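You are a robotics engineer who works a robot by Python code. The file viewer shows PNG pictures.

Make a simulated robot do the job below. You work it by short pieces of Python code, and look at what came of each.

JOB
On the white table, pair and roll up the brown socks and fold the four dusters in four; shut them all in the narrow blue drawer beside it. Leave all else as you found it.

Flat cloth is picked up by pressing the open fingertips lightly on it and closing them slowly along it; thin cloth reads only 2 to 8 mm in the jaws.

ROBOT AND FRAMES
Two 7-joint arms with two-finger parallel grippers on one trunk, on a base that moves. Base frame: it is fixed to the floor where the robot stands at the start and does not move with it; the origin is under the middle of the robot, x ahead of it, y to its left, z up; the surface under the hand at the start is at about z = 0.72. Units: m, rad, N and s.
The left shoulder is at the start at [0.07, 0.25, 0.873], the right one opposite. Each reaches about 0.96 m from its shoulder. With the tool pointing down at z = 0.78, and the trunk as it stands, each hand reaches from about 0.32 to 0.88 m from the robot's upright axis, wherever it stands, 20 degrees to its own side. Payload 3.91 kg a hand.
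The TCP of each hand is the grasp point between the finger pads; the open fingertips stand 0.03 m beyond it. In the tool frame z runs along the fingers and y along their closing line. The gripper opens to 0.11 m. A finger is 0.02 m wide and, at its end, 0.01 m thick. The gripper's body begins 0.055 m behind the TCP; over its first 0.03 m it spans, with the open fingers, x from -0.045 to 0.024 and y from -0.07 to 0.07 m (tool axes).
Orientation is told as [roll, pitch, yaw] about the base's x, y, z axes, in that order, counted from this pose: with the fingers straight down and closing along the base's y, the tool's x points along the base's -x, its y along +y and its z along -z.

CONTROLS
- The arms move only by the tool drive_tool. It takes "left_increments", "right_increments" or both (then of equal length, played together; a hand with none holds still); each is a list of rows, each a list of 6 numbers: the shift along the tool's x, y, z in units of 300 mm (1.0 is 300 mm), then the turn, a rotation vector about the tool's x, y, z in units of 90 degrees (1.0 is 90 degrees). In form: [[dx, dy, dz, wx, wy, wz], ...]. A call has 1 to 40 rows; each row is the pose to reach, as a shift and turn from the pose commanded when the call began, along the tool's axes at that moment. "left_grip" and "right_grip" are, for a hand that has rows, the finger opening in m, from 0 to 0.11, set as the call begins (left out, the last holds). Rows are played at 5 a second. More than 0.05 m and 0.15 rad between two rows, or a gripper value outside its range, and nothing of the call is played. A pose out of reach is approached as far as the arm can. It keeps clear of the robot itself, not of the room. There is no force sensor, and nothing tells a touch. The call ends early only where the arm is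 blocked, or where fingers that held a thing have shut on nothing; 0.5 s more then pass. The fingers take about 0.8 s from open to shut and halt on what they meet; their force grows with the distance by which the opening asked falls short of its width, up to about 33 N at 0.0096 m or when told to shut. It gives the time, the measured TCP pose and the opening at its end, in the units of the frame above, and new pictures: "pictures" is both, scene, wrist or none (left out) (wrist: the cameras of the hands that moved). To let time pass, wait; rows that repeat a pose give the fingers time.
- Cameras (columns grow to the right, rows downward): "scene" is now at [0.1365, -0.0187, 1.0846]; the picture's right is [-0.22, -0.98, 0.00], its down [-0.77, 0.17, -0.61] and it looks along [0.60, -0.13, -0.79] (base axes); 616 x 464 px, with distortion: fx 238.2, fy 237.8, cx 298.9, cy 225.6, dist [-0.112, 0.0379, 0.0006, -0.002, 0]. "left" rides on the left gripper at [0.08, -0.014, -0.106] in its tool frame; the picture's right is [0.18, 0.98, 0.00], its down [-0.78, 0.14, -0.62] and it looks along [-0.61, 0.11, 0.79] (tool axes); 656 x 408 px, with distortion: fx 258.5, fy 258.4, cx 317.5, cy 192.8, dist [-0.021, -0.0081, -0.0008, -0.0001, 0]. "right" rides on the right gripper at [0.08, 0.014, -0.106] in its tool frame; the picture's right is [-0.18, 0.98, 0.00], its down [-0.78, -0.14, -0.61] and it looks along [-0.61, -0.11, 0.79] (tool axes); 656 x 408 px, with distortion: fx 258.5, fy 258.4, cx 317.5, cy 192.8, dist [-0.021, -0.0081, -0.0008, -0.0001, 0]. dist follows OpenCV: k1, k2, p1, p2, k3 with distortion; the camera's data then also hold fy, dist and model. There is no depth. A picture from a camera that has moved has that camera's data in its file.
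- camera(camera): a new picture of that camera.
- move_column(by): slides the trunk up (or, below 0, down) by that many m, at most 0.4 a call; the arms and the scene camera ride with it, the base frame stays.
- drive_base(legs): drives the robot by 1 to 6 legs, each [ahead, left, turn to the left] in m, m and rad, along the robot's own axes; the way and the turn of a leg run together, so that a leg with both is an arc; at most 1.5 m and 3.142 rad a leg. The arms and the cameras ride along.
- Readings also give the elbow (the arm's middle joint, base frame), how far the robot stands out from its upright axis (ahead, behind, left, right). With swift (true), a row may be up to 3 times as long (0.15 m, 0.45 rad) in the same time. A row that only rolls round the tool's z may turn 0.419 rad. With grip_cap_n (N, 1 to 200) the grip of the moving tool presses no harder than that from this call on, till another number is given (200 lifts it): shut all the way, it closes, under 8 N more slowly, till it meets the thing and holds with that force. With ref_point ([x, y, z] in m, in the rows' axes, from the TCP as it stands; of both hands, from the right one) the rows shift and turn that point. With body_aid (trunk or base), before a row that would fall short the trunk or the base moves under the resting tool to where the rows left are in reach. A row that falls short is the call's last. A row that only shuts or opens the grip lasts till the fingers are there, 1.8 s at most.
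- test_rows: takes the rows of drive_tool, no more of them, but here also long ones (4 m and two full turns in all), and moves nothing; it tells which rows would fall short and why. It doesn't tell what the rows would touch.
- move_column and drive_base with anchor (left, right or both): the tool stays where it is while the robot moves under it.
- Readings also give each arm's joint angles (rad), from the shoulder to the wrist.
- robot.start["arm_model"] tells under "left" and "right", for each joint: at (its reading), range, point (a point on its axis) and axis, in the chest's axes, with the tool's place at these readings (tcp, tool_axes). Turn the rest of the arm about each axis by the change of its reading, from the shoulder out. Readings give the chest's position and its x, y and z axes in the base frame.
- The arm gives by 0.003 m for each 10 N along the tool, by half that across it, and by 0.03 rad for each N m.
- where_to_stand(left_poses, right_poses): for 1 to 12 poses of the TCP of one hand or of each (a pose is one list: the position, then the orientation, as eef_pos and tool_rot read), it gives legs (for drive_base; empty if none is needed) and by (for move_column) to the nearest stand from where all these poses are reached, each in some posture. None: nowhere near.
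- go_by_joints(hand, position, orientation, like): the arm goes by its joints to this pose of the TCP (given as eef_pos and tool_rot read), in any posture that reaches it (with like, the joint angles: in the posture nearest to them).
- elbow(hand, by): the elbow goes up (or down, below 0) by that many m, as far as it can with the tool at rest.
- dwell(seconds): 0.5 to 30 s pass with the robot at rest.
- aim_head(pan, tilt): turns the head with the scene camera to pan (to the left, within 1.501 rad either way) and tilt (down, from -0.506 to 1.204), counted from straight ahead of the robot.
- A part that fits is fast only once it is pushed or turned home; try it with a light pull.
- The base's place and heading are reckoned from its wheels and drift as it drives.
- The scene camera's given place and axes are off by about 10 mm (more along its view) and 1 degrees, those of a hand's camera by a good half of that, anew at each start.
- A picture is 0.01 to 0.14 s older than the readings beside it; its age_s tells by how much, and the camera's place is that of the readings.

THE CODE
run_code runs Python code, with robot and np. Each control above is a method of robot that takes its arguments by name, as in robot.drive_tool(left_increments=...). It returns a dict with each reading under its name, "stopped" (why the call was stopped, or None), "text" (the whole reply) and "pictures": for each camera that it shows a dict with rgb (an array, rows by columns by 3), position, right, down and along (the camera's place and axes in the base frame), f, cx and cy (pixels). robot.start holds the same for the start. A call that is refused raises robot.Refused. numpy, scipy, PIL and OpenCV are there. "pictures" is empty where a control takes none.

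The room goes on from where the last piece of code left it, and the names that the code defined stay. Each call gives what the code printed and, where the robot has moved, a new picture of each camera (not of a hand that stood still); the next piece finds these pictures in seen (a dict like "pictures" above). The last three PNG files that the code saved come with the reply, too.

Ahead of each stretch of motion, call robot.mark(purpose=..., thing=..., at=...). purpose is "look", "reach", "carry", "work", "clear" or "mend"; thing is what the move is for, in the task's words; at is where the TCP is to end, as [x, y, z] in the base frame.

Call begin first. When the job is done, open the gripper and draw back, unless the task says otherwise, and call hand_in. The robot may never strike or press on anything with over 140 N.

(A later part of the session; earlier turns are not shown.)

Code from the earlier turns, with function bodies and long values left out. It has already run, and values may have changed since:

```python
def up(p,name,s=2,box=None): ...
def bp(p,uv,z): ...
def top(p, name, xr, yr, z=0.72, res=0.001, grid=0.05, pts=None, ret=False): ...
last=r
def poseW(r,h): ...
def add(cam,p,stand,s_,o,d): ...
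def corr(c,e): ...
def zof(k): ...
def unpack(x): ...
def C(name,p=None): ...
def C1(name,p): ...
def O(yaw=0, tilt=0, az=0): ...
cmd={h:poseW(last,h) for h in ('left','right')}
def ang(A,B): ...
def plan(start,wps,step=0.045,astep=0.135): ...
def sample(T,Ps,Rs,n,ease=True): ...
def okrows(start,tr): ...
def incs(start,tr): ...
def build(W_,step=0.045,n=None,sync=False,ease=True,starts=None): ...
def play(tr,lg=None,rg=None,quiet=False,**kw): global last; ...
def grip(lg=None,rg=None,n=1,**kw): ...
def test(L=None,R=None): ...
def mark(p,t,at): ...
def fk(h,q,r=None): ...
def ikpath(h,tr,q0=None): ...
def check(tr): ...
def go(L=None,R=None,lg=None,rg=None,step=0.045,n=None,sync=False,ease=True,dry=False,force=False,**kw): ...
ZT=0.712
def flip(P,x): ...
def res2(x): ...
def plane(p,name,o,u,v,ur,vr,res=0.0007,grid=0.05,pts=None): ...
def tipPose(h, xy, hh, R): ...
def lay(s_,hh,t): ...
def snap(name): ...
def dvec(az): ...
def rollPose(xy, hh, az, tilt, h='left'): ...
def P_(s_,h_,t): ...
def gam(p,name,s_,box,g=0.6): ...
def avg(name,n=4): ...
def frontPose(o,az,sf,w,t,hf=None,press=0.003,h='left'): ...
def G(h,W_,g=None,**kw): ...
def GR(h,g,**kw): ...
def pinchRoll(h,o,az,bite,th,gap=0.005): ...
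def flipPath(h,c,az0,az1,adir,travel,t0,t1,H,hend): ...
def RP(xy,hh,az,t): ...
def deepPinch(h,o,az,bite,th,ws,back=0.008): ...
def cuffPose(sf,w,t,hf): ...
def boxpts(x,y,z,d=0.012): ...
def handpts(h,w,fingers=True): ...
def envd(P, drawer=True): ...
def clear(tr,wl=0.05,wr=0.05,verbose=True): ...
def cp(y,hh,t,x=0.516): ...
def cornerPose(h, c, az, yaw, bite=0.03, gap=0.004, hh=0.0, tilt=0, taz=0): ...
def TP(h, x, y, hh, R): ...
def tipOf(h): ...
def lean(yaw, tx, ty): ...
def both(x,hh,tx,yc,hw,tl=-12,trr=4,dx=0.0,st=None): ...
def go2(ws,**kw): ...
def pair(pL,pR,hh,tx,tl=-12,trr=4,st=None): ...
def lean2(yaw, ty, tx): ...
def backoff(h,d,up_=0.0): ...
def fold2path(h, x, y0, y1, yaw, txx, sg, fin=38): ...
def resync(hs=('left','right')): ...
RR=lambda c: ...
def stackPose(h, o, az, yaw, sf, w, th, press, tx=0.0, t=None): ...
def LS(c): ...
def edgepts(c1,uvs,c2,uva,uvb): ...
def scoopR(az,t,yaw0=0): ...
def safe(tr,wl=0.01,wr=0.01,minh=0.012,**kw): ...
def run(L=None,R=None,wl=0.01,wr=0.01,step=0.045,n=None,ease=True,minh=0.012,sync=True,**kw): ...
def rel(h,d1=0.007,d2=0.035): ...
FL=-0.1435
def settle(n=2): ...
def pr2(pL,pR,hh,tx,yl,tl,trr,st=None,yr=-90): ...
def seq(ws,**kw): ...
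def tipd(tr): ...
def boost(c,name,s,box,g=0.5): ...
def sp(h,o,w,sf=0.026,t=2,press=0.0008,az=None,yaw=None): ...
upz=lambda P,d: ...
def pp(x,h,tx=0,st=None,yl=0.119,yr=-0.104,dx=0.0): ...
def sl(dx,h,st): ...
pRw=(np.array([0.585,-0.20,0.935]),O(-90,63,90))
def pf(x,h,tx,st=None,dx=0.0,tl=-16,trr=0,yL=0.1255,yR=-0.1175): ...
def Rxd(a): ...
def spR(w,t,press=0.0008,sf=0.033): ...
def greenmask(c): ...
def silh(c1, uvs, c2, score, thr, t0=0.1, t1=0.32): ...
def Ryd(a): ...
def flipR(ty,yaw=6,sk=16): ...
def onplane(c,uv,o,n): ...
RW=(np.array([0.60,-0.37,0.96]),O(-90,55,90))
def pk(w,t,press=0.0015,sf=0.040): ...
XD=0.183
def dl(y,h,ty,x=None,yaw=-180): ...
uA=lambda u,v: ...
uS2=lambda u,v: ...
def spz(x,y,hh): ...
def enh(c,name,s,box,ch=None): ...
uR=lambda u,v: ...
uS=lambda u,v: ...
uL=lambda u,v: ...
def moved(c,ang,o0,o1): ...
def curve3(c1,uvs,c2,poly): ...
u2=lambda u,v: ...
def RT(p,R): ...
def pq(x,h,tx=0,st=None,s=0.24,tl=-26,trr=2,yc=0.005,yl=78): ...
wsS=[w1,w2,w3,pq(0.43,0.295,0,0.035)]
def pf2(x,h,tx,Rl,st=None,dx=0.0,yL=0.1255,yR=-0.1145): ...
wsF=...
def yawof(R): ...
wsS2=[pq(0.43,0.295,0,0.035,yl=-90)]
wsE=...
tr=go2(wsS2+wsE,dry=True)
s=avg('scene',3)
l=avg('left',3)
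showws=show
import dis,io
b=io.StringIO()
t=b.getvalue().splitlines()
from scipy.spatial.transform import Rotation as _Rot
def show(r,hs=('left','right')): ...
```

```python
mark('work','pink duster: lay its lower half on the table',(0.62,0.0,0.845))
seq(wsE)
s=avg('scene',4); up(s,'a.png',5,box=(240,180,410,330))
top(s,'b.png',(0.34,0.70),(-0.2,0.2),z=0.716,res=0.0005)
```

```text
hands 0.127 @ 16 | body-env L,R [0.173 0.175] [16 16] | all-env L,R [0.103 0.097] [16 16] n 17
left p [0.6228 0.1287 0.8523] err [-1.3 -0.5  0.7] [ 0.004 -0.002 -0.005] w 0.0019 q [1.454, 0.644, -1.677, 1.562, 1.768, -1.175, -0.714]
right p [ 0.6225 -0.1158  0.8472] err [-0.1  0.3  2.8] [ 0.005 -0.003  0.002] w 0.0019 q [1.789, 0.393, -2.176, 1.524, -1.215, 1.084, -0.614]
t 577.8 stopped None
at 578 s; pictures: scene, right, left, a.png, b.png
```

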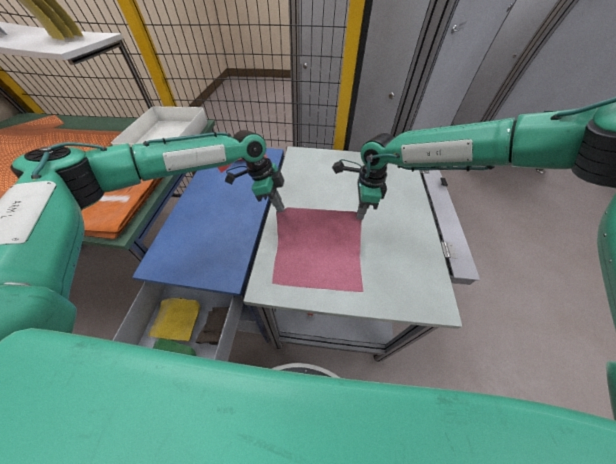

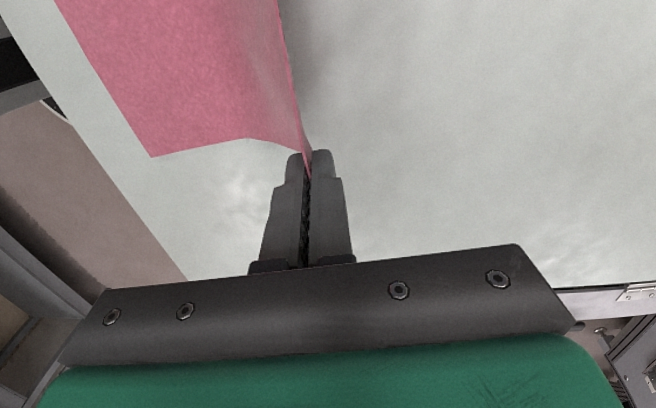

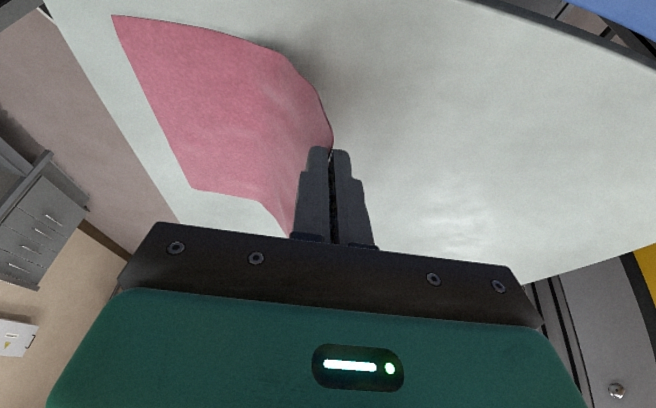

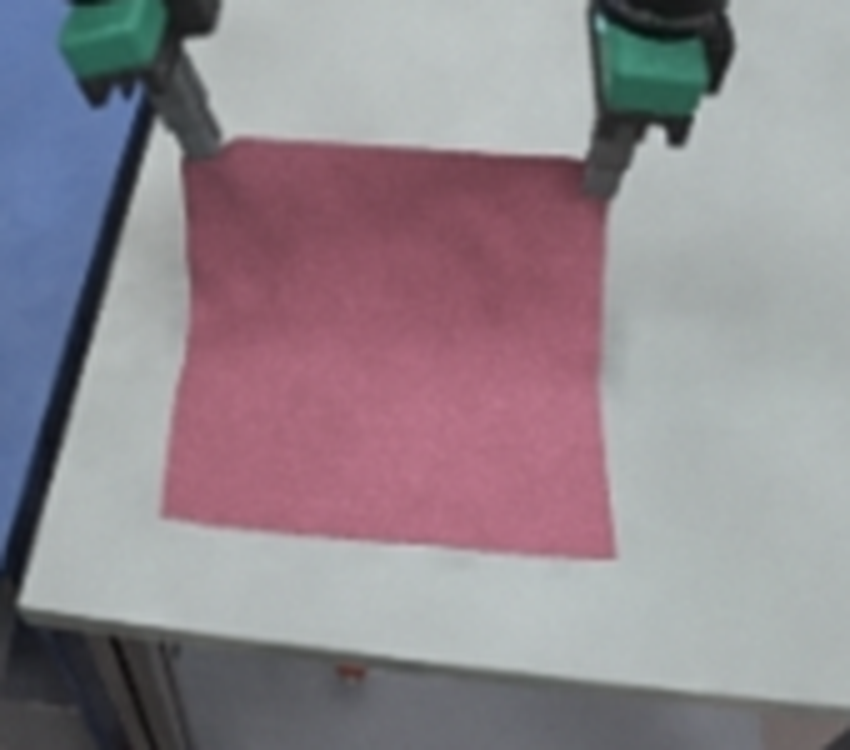

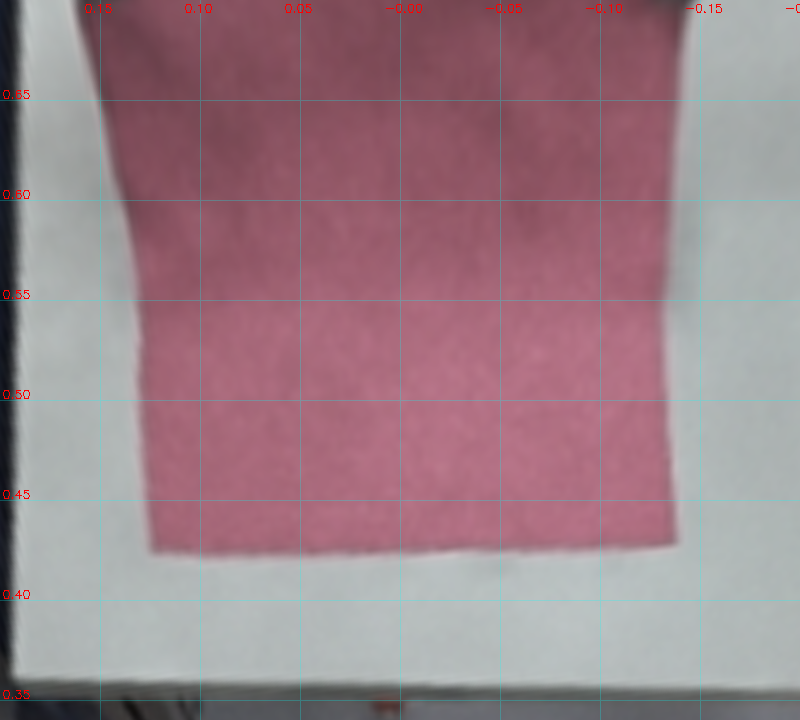

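```python
l=avg('left',3); r=avg('right',3)
print('right cam',bp(r,(151,157),0.716))
print('left cam',bp(l,(112,15),0.716+0.009), bp(l,(192,187),0.725))
yL=0.117; yR=-0.1245
wsF=[pf2(0.56,0.112,3,lean(-90,3,-20),0.035,dx=0,yL=0.121,yR=-0.119),
     pf2(0.51,0.096,13,lean(-90,13,-22),0.03,dx=0,yL=yL,yR=yR),
     pf2(0.47,0.06,24,lean(-90,24,-22),0.025,dx=0,yL=yL,yR=yR),
     pf2(0.447,0.016,31,lean(-90,31,-22),0.02,dx=-0.004,yL=yL,yR=yR)]
showws(wsF)
tr=go2(wsF,dry=True); print(clear(tr,0.016,0.016)[-3:]); 
```

```text
right cam [ 0.4279 -0.138   0.716 ]
left cam [0.4331 0.1197 0.725 ] [ 0.4378 -0.1305  0.725 ]
 [([0.5616, 0.115, 0.8355], [0.05, -0.34, -0.94], -90, 0.035), ([0.56, -0.119, 0.8265], [0.05, 0.0, -1.0], -90, 0.035)]
 [([0.5116, 0.111, 0.8195], [0.21, -0.37, -0.9], -90, 0.03), ([0.51, -0.1245, 0.8105], [0.22, 0.0, -0.97], -90, 0.03)]
 [([0.4716, 0.111, 0.7835], [0.38, -0.37, -0.85], -90, 0.025), ([0.47, -0.1245, 0.7745], [0.41, 0.0, -0.91], -90, 0.025)]
 [([0.4526, 0.111, 0.7395], [0.48, -0.37, -0.79], -90, 0.02), ([0.443, -0.1245, 0.7305], [0.52, 0.0, -0.86], -90, 0.02)]
10 every row is in reach
hands 0.124 @ 2 | body-env L,R [0.047 0.055] [9 9] | all-env L,R [0.011 0.005] [9 9] n 10
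[[0.128  0.074  0.0787 0.0325 0.0268]
 [0.1283 0.0544 0.0609 0.0163 0.0106]
 [0.1284 0.0474 0.0554 0.0105 0.0047]]
at 578 s; pictures: scene
```

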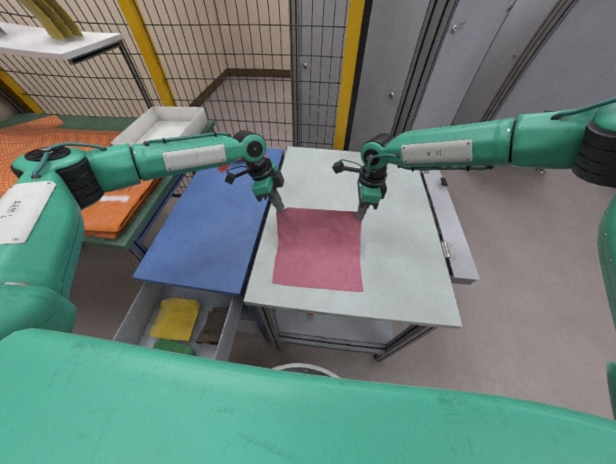

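```python
wsF[-1]=pf2(0.444,0.016,31,lean(-90,31,-22),0.02,dx=0.003,yL=yL,yR=yR)
wsF[-2]=pf2(0.468,0.06,24,lean(-90,24,-22),0.025,dx=0.002,yL=yL,yR=yR)
mark('work','pink duster: first fold',(0.43,0.0,0.76))
seq(wsF)
s=avg('scene',4); up(s,'a.png',5,box=(240,200,410,340))
l=avg('left',3); up(l,'b.png',2); r=avg('right',3); up(r,'c.png',2)
```

```text
hands 0.124 @ 2 | body-env L,R [0.049 0.054] [9 9] | all-env L,R [0.012 0.006] [9 9] n 10
left p [0.4266 0.1222 0.7646] err [-1.6 -0.1  1.3] [ 0.002 -0.001  0.001] w 0.0019 q [1.096, 0.897, -1.833, 2.309, 0.307, -0.972, 0.108]
right p [ 0.4313 -0.1239  0.7576] err [-0.2  0.6  1.4] [ 0.003 -0.004 -0.   ] w 0.0019 q [1.508, 0.501, -2.269, 2.271, -2.66, 1.326, 0.56]
t 580.9 stopped None
at 581 s; pictures: scene, right, left, a.png, b.png, c.png
```

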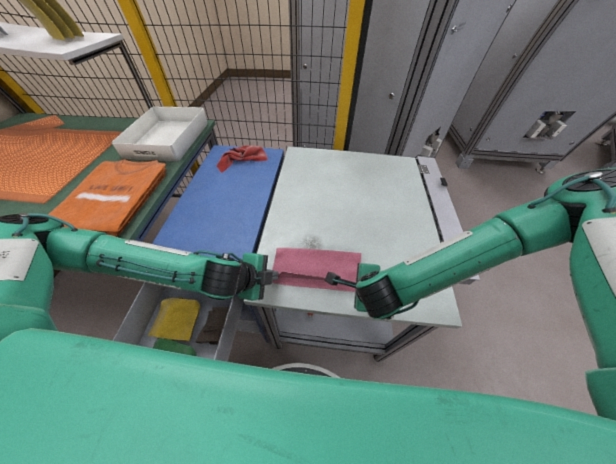

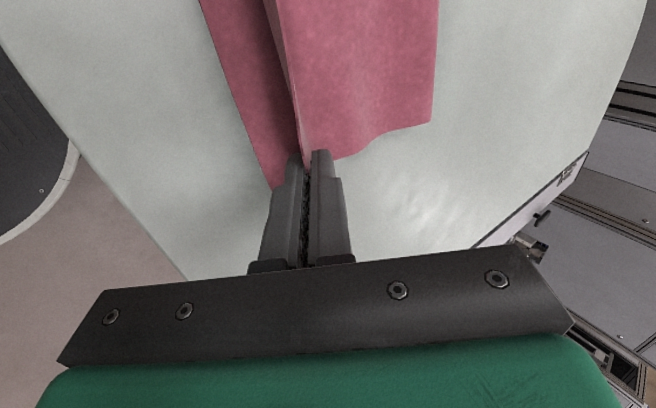

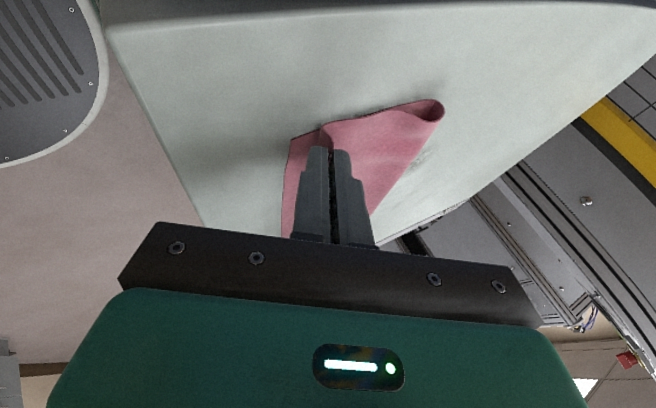

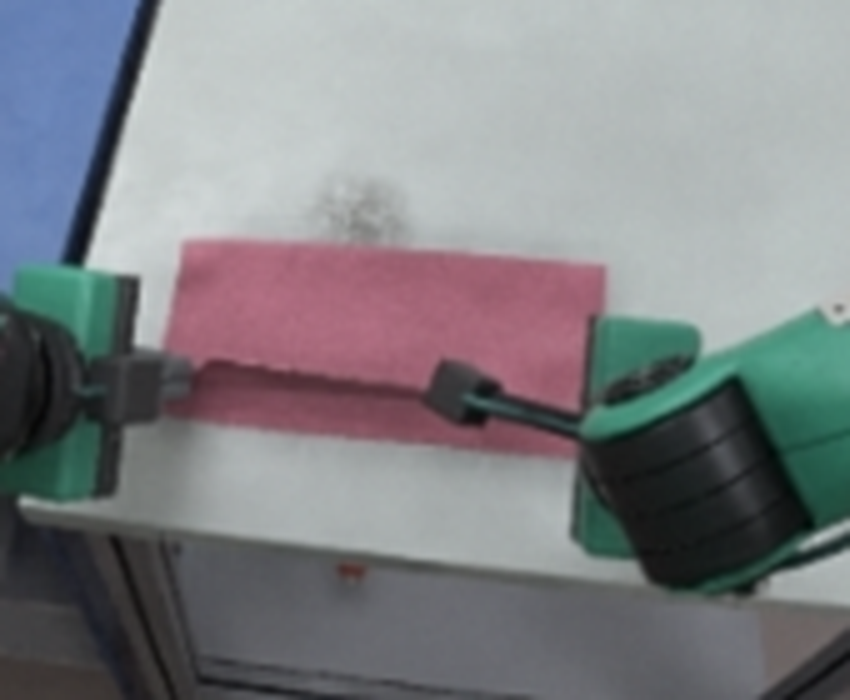

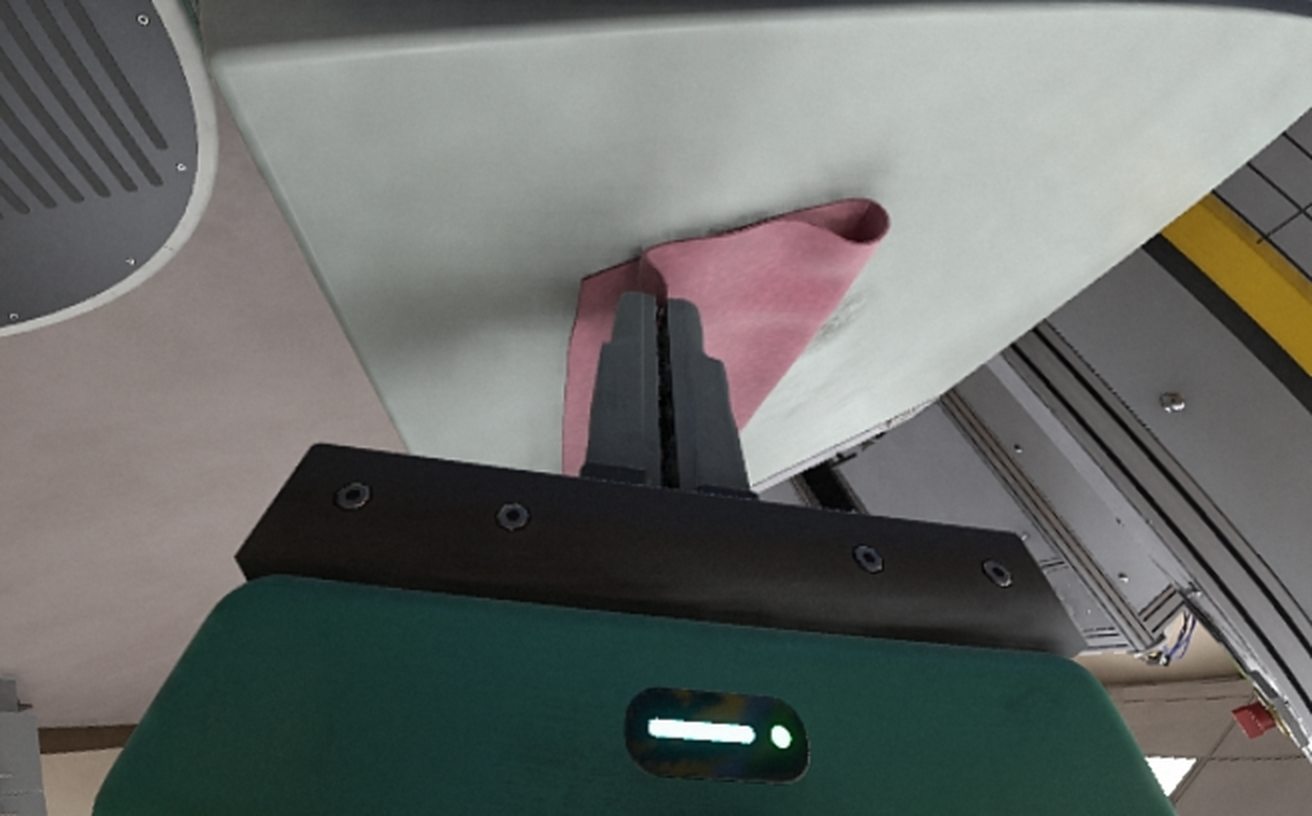

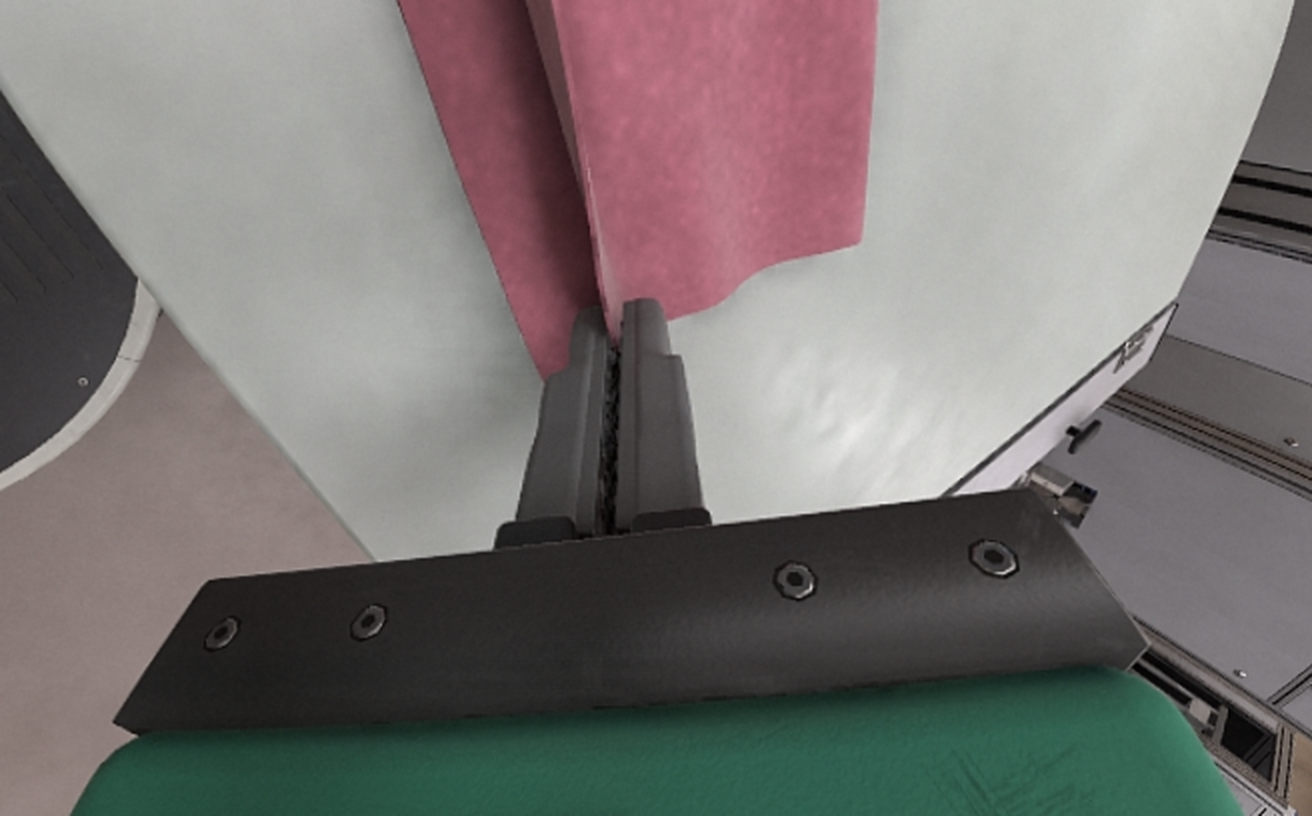

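```python
for h in ('left','right'):
    print(h,[ (np.round(P[0]+0.03*P[1][:,2],4).tolist(), P[2] if len(P)>2 else None) for P in rel(h)])
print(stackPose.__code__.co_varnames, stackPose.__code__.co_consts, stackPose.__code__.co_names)
for o,az in (((0.555,0.08),180),):
    for w,t in ((0.040,3.6),(0.023,5.8),(0.008,9)):
        P=stackPose('right',np.array(o),az,az-270,0.033,w,0,0.0008,0.0,t)
        print(w,t,np.round(P[0]+0.03*P[1][:,2],4),np.round(P[1],2).tolist())
        P=stackPose('right',np.array(o),az,az-270,0.033,w,0,0.0008,t)
        print('  tx',np.round(P[0]+0.03*P[1][:,2],4),np.round(P[1],2).tolist())
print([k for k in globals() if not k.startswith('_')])
```

```text
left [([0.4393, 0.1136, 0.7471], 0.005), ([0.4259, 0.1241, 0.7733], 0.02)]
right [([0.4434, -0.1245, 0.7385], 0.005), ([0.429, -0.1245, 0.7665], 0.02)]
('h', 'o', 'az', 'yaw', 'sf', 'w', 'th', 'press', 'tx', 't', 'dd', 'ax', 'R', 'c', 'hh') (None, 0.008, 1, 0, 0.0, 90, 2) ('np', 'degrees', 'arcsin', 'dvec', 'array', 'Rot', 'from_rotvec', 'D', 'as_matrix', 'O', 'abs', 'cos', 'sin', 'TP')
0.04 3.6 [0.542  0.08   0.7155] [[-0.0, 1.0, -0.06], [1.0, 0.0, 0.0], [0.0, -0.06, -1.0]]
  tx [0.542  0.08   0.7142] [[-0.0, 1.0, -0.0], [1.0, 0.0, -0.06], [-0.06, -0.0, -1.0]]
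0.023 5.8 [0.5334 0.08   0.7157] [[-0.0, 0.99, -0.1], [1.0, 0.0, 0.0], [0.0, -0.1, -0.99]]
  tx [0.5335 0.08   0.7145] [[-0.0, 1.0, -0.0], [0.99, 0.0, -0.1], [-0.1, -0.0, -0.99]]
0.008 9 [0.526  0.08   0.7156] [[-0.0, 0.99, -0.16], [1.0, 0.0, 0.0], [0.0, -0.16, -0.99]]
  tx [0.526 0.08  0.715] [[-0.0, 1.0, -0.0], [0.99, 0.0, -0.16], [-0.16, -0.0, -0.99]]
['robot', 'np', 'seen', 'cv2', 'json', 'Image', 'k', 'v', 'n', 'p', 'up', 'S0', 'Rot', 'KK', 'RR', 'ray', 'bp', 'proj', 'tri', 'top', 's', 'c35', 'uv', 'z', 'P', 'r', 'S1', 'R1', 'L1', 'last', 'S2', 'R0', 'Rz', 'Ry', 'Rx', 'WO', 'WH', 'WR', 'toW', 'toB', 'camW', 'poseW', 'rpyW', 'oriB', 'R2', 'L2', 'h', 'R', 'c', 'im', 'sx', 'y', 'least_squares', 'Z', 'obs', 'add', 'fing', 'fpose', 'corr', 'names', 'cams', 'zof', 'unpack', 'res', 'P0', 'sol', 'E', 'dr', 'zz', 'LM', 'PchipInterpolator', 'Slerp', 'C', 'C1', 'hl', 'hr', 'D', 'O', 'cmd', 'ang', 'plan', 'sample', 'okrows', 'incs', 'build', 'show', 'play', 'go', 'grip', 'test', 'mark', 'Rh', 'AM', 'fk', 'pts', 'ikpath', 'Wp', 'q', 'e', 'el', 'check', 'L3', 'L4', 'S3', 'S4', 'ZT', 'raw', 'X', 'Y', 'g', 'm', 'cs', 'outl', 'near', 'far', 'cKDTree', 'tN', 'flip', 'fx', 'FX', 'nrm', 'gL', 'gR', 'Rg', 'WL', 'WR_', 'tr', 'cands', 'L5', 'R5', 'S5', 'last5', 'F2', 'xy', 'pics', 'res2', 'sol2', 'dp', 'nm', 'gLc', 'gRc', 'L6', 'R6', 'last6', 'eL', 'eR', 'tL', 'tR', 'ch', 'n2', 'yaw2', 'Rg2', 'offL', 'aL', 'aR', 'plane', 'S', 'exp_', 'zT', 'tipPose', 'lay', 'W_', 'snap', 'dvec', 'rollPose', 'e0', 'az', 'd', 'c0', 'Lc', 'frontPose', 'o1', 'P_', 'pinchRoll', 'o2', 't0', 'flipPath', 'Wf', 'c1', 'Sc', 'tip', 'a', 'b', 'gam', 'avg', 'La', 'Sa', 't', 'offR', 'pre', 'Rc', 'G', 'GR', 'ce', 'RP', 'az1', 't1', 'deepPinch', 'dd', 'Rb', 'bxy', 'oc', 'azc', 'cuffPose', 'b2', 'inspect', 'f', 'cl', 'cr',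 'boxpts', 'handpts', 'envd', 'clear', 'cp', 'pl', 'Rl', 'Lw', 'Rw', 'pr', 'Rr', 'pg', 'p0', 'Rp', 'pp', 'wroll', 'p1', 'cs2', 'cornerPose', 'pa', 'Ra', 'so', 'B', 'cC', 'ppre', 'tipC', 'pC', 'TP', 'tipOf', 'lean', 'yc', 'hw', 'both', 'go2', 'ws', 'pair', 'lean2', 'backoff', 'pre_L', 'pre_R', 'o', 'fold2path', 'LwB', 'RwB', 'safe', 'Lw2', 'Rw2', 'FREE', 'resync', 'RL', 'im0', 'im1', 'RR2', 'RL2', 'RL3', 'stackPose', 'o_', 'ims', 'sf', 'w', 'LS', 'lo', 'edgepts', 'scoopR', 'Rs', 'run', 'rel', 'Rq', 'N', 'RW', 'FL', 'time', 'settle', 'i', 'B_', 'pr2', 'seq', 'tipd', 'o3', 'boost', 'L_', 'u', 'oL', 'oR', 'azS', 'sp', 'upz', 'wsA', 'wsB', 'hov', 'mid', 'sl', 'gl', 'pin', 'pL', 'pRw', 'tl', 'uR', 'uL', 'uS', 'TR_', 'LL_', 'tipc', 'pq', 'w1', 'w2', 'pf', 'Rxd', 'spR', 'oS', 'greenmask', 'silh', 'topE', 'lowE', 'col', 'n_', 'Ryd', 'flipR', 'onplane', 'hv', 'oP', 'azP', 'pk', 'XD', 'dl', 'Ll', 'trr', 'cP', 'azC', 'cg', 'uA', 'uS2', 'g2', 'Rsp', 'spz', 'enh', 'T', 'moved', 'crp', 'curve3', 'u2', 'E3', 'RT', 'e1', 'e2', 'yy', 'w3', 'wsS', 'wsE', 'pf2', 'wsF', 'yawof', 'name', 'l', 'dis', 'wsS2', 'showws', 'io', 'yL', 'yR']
at 581 s; pictures: none, as the robot has not moved
```

```python
def pp_(P): return (np.round(P[0]+0.03*P[1][:,2],4).tolist(), np.round(P[1][:,2],2).tolist(), round(yawof(P[1])), P[2] if len(P)>2 else None)
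print('pRw',pp_(pRw)); print('RW',pp_(RW))
print(pp_(TP('left',0.49,0.0,0.0,O(0,0,0))), pp_(TP('right',0.49,0.0,0.0,O(0,0,0))), ZT)
print(pp_(cornerPose('left',np.array([0.5,0.0]),0,-90,bite=0.031,gap=0.004,hh=-0.0025,tilt=1.5,taz=0)))
print(pp_(dl(0.474,0.135,0)),pp_(dl(0.381,0.018,25)),XD,FL)
print(np.round(dl(0.381,0.018,25,0.3,0)[1],2))
Lw=rel('left')+[TP('left',0.45,0.125,0.10,lean(-55,12,-14))]
Rw=rel('right')+[pRw]
tr=go(L=Lw,R=Rw,dry=True); print(clear(tr,0.05,0.03)[:,0].min())
```

```text
pRw ([0.585, -0.1733, 0.9214], [0.0, 0.89, -0.45], -90, None)
RW ([0.6, -0.3454, 0.9428], [0.0, 0.82, -0.57], -90, None)
([0.4916, -0.006, 0.7235], [0.0, 0.0, -1.0], 0, None) ([0.49, 0.0, 0.7145], [0.0, 0.0, -1.0], 0, None) 0.712
([0.5135, 0.0, 0.721], [0.03, 0.0, -1.0], -90, None)
([0.1846, 0.468, 0.715], [0.0, 0.0, -1.0], -180, None) ([0.1846, 0.375, 0.598], [0.0, 0.42, -0.91], -180, None) 0.183 -0.1435
[[-1.   -0.    0.  ]
 [ 0.    0.91  0.42]
 [-0.    0.42 -0.91]]
14 every row is in reach
hands 0.128 @ 0 | body-env L,R [0.05  0.055] [0 0] | all-env L,R [0.003 0.002] [0 0] n 14
0.12750148881950663
at 581 s; pictures: scene
```

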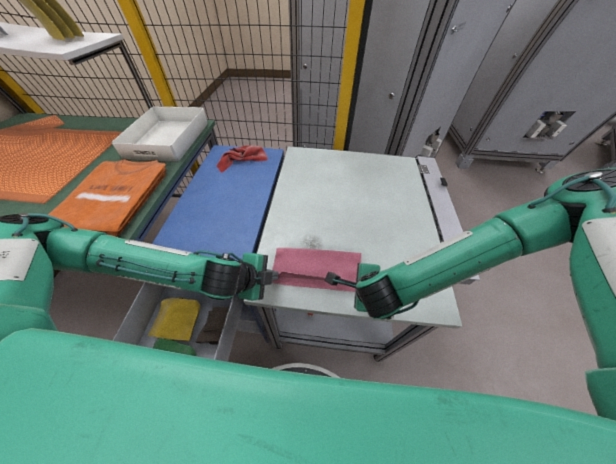

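```python
mark('clear','pink duster',(0.44,0.13,0.85))
grip(lg=0.016,rg=0.016)
run(L=Lw,R=Rw,wl=0.016,wr=0.016)
s=avg('scene',5); up(s,'a.png',5,box=(240,200,410,340))
top(s,'b.png',(0.38,0.62),(-0.18,0.18),z=0.718,res=0.0004,grid=0.02)
```

```text
left p [0.4265 0.1225 0.7634] err [-1.7  0.3  0.1] [0.002 0.001 0.003] w 0.0159 q [1.094, 0.897, -1.834, 2.307, 0.305, -0.97, 0.11]
right p [ 0.4311 -0.124   0.7576] err [-0.4  0.5  1.4] [ 0.002 -0.004 -0.   ] w 0.0159 q [1.508, 0.501, -2.269, 2.271, -2.66, 1.326, 0.56]
t 581.6 stopped None
hands 0.128 @ 0 | body-env L,R [0.051 0.055] [0 0] | all-env L,R [0.012 0.006] [0 0] n 14
left p [0.444  0.1261 0.8527] err [-1.6 -0.2  0.7] [-0.     0.001 -0.002] w 0.0159 q [1.279, 0.853, -1.602, 2.286, 1.077, -1.241, 0.496]
right p [ 0.5836 -0.2001  0.9366] err [-1.4 -0.1  1.6] [ 0.002 -0.007 -0.005] w 0.0159 q [1.381, 1.037, -1.627, 1.717, -0.579, 0.852, -1.436]
t 585.7 stopped None
at 586 s; pictures: scene, right, left, a.png, b.png
```

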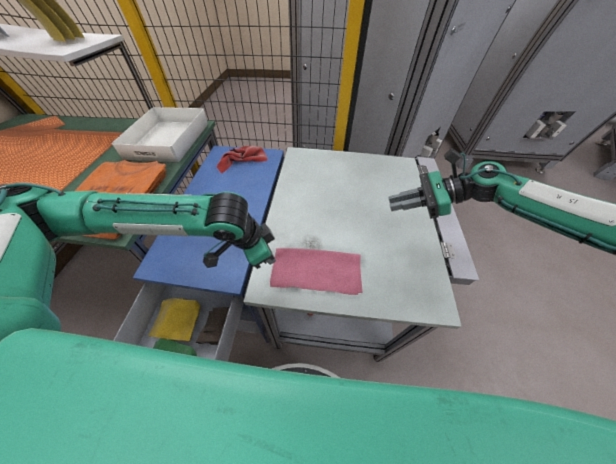

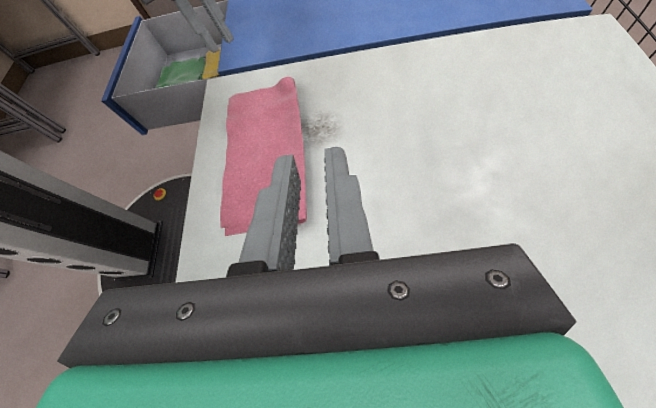

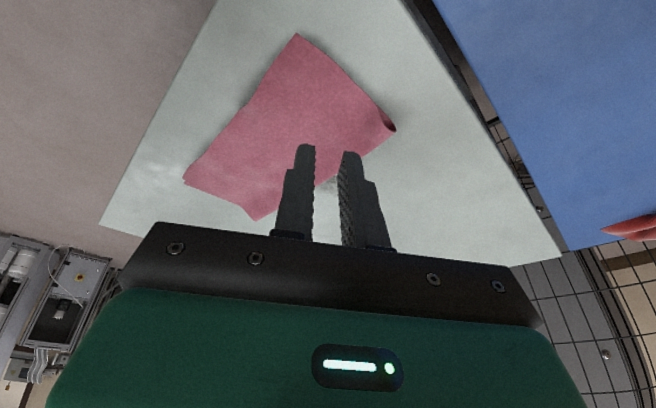

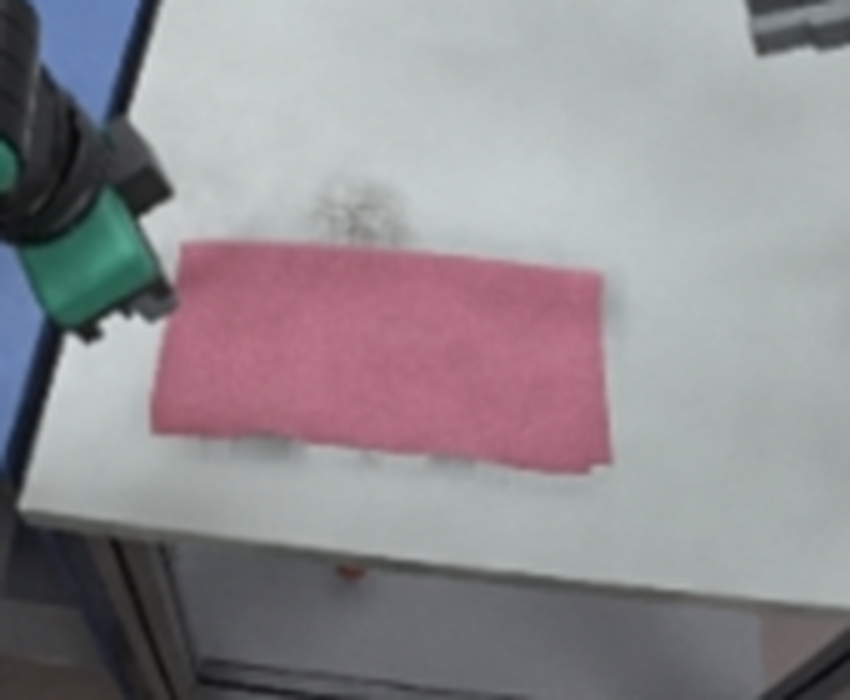

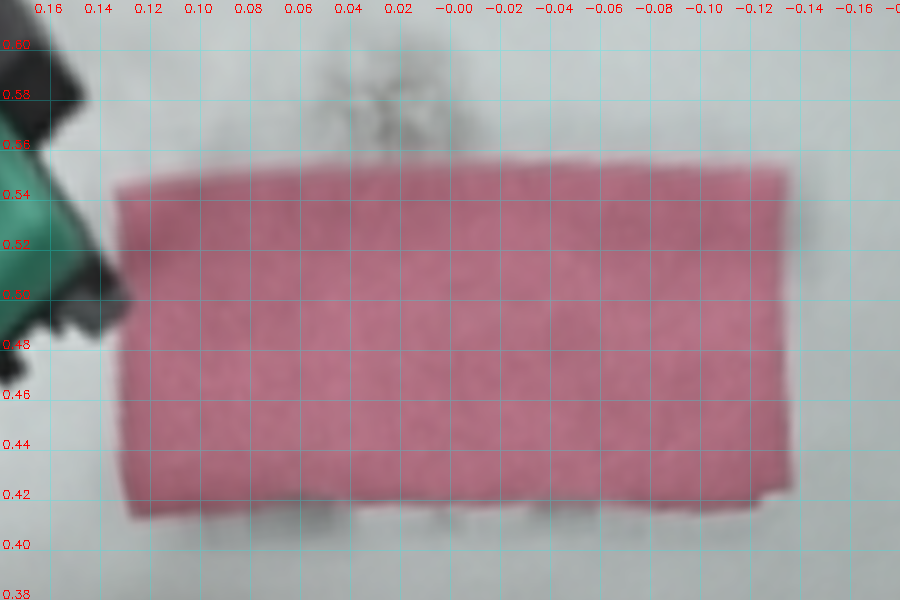

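```python
xm,ym=0.485,-0.001
Rm=O(0,0,0)
mark('reach','pink duster: middle of the strip',(xm,ym,0.755))
run(L=[TP('left',0.475,0.04,0.07,O(-14,0,0))+(0.04,),TP('left',xm,ym,0.025,Rm)+(0.02,),TP('left',xm,ym,0.008,Rm)+(0.008,),TP('left',xm,ym,0.001,Rm)+(0.004,)],lg=0.056,wl=0.056,wr=0.016)
l=avg('left',3); up(l,'b.png',2); r=avg('right',3); up(r,'c.png',4,box=(170,40,400,260))
```

```text
hands 0.113 @ 8 | body-env L,R [0.094 0.204] [13  0] | all-env L,R [0.008 0.196] [13  0] n 14
left p [ 0.4851 -0.0087  0.7555] err [-1.5 -1.7  1. ] [ 0.005  0.001 -0.002] w 0.0559 q [1.148, 0.321, -1.597, 1.759, 1.143, -1.497, 1.459]
t 589.0 stopped None
at 589 s; pictures: scene, left, b.png, c.png
```

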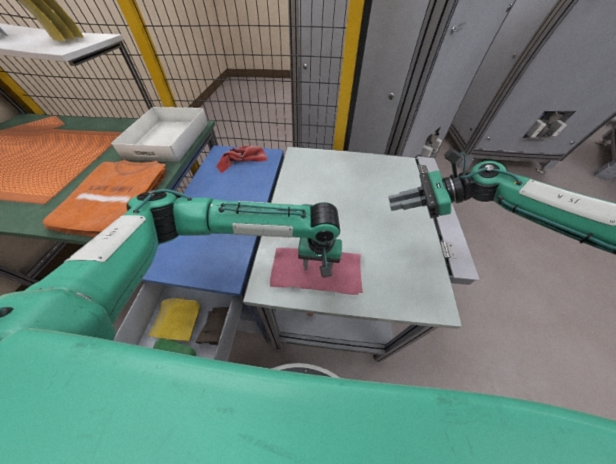

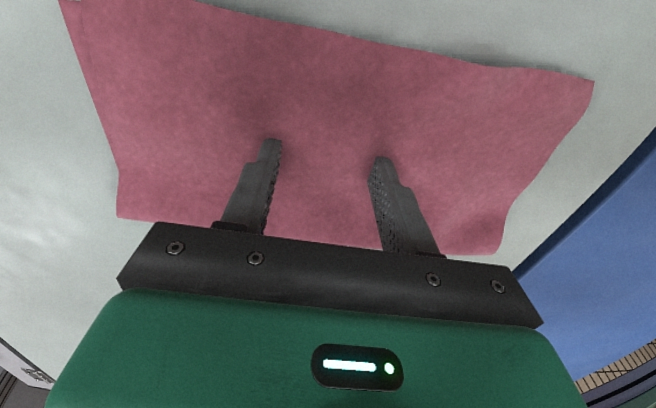

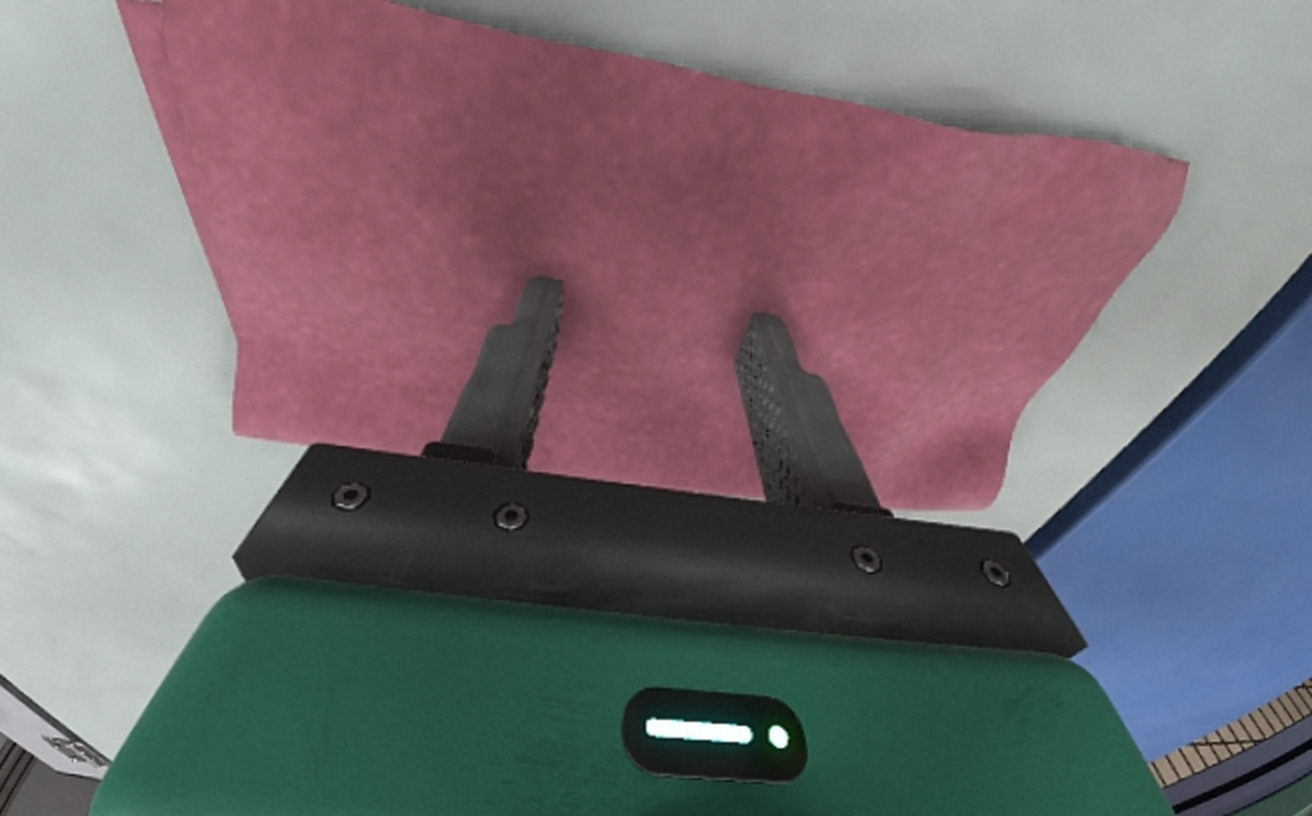

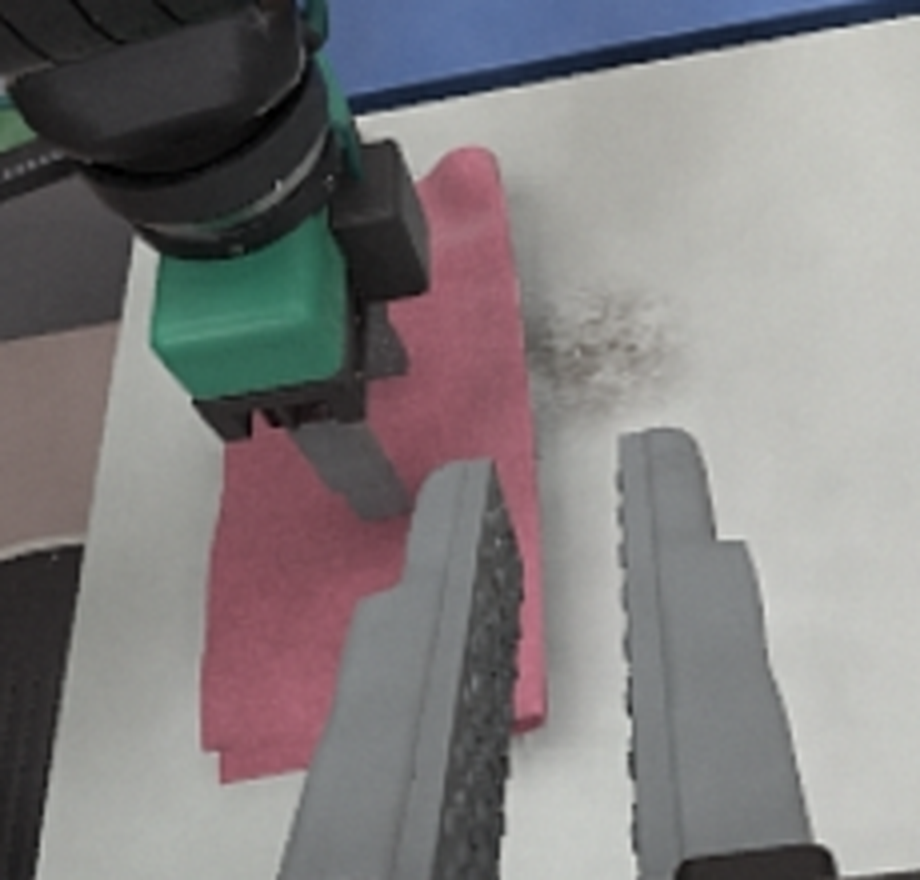

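```python
mark('work','pink duster: pinch the middle of the strip',(xm,ym,0.752))
Rm2=Rxd(-0.2)@Rm
run(L=[TP('left',xm,ym+0.0005,-0.002,Rm2)],wl=0.056,wr=0.016,n=2)
l=avg('left',3); up(l,'b.png',2)
```

```text
hands 0.119 @ 0 | body-env L,R [0.09  0.204] [1 0] | all-env L,R [0.005 0.196] [1 0] n 2
left p [ 0.4847 -0.0078  0.7546] err [-1.9 -1.4  3.1] [-0.002 -0.     0.   ] w 0.0559 q [1.143, 0.328, -1.595, 1.765, 1.14, -1.487, 1.456]
t 589.5 stopped None
at 590 s; pictures: scene, b.png
```

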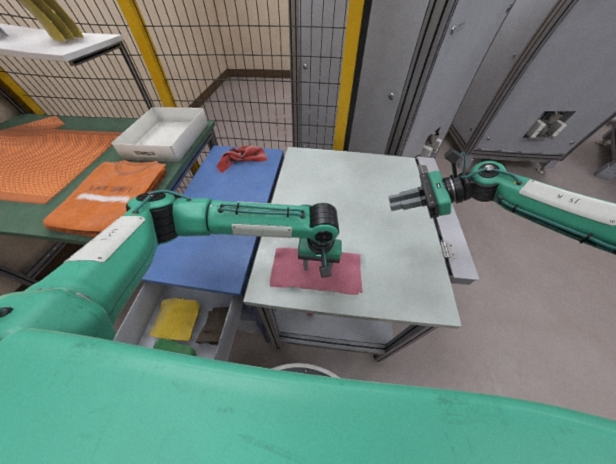

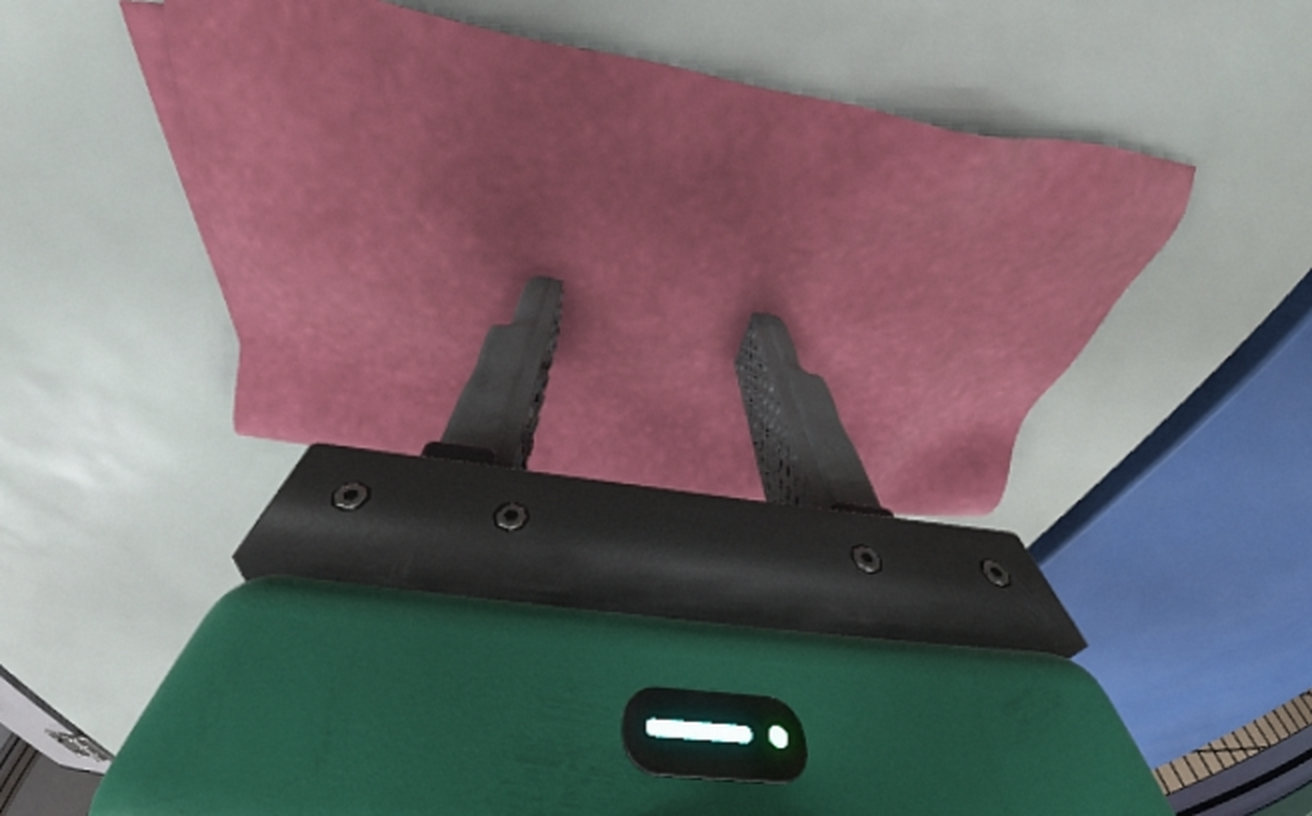

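```python
l0=l; s0=avg('scene',4)
grip(lg=0.040,grip_cap_n=7.5)
l=avg('left',3); up(l,'b.png',2)
s=avg('scene',4)
top(s,'a.png',(0.38,0.62),(-0.18,0.18),z=0.718,res=0.0004,grid=0.02)
```

```text
left p [ 0.4847 -0.0082  0.7547] err [-1.9 -1.8  3.2] [-0.002 -0.002 -0.002] w 0.0392 q [1.143, 0.328, -1.593, 1.765, 1.136, -1.487, 1.457]
t 591.1 stopped None
at 591 s; pictures: scene, left, b.png, a.png
```

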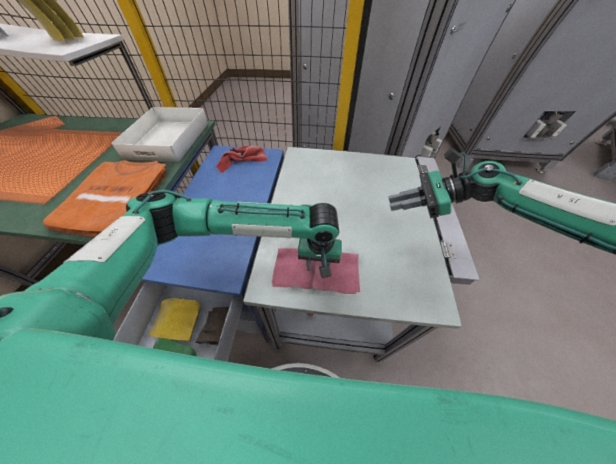

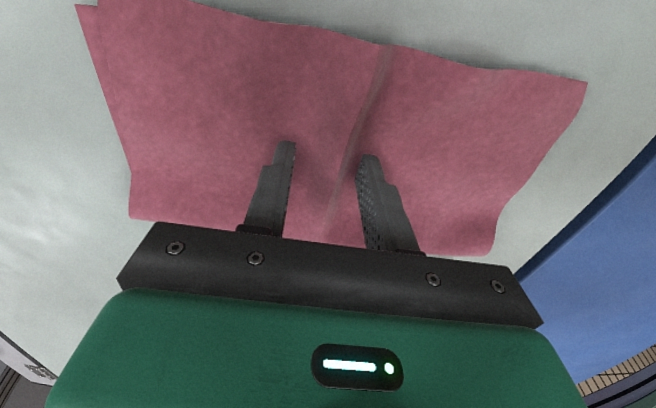

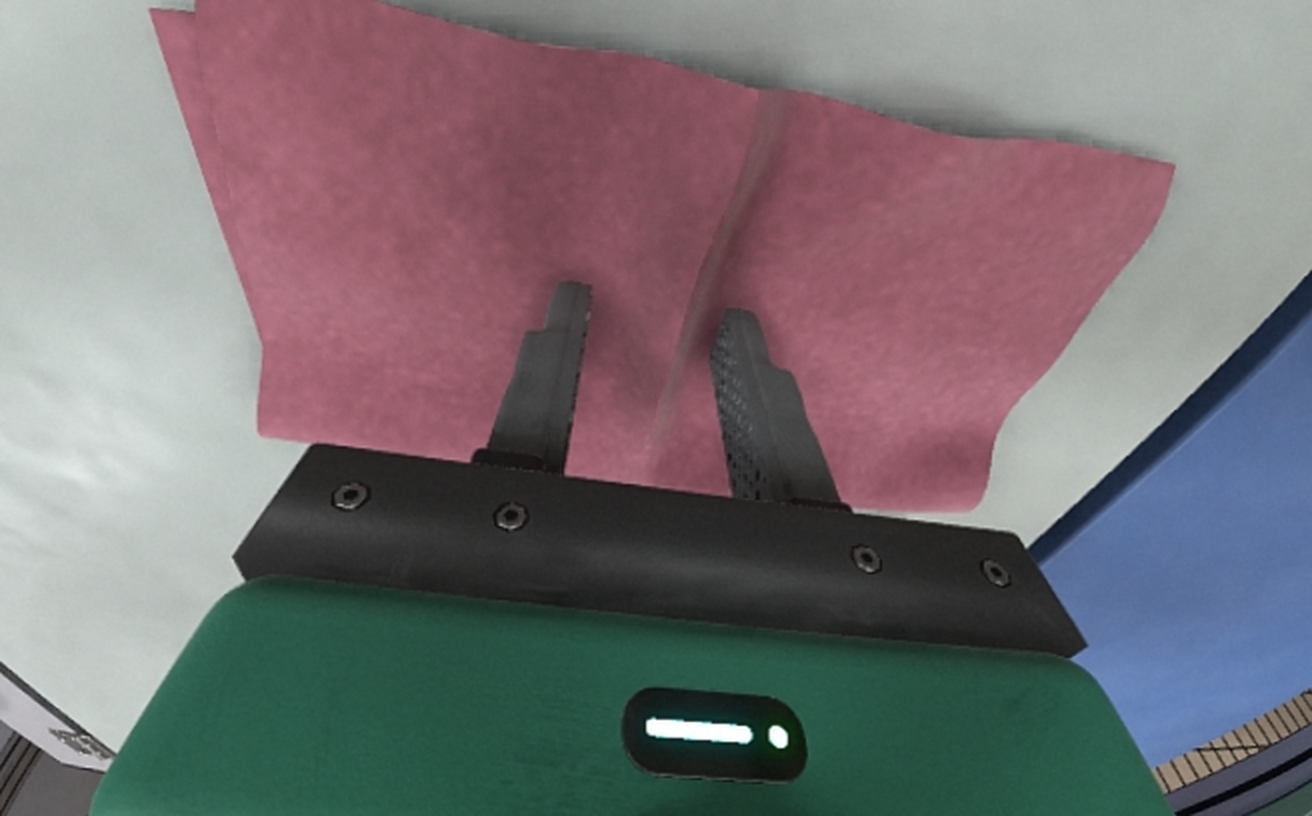

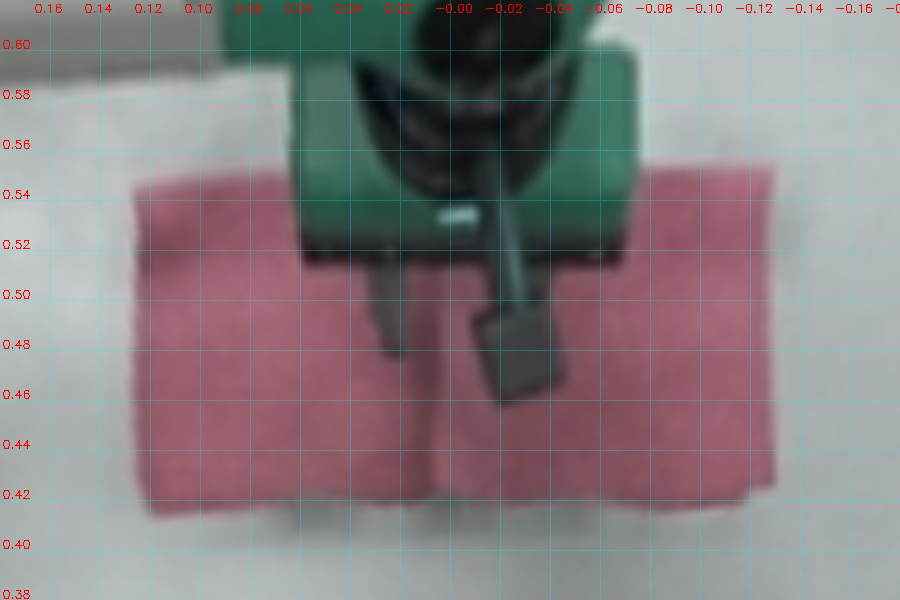

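```python
grip(lg=0.0,grip_cap_n=7.5)
l=avg('left',3); up(l,'b.png',2)
s=avg('scene',4)
top(s,'a.png',(0.38,0.62),(-0.18,0.18),z=0.718,res=0.0004,grid=0.02)
```

```text
left p [ 0.4848 -0.008   0.7549] err [-1.8 -1.6  3.4] [-0.002 -0.005 -0.003] w 0.0144 q [1.143, 0.328, -1.593, 1.766, 1.134, -1.489, 1.456]
t 593.3 stopped None
at 593 s; pictures: scene, left, b.png, a.png
```

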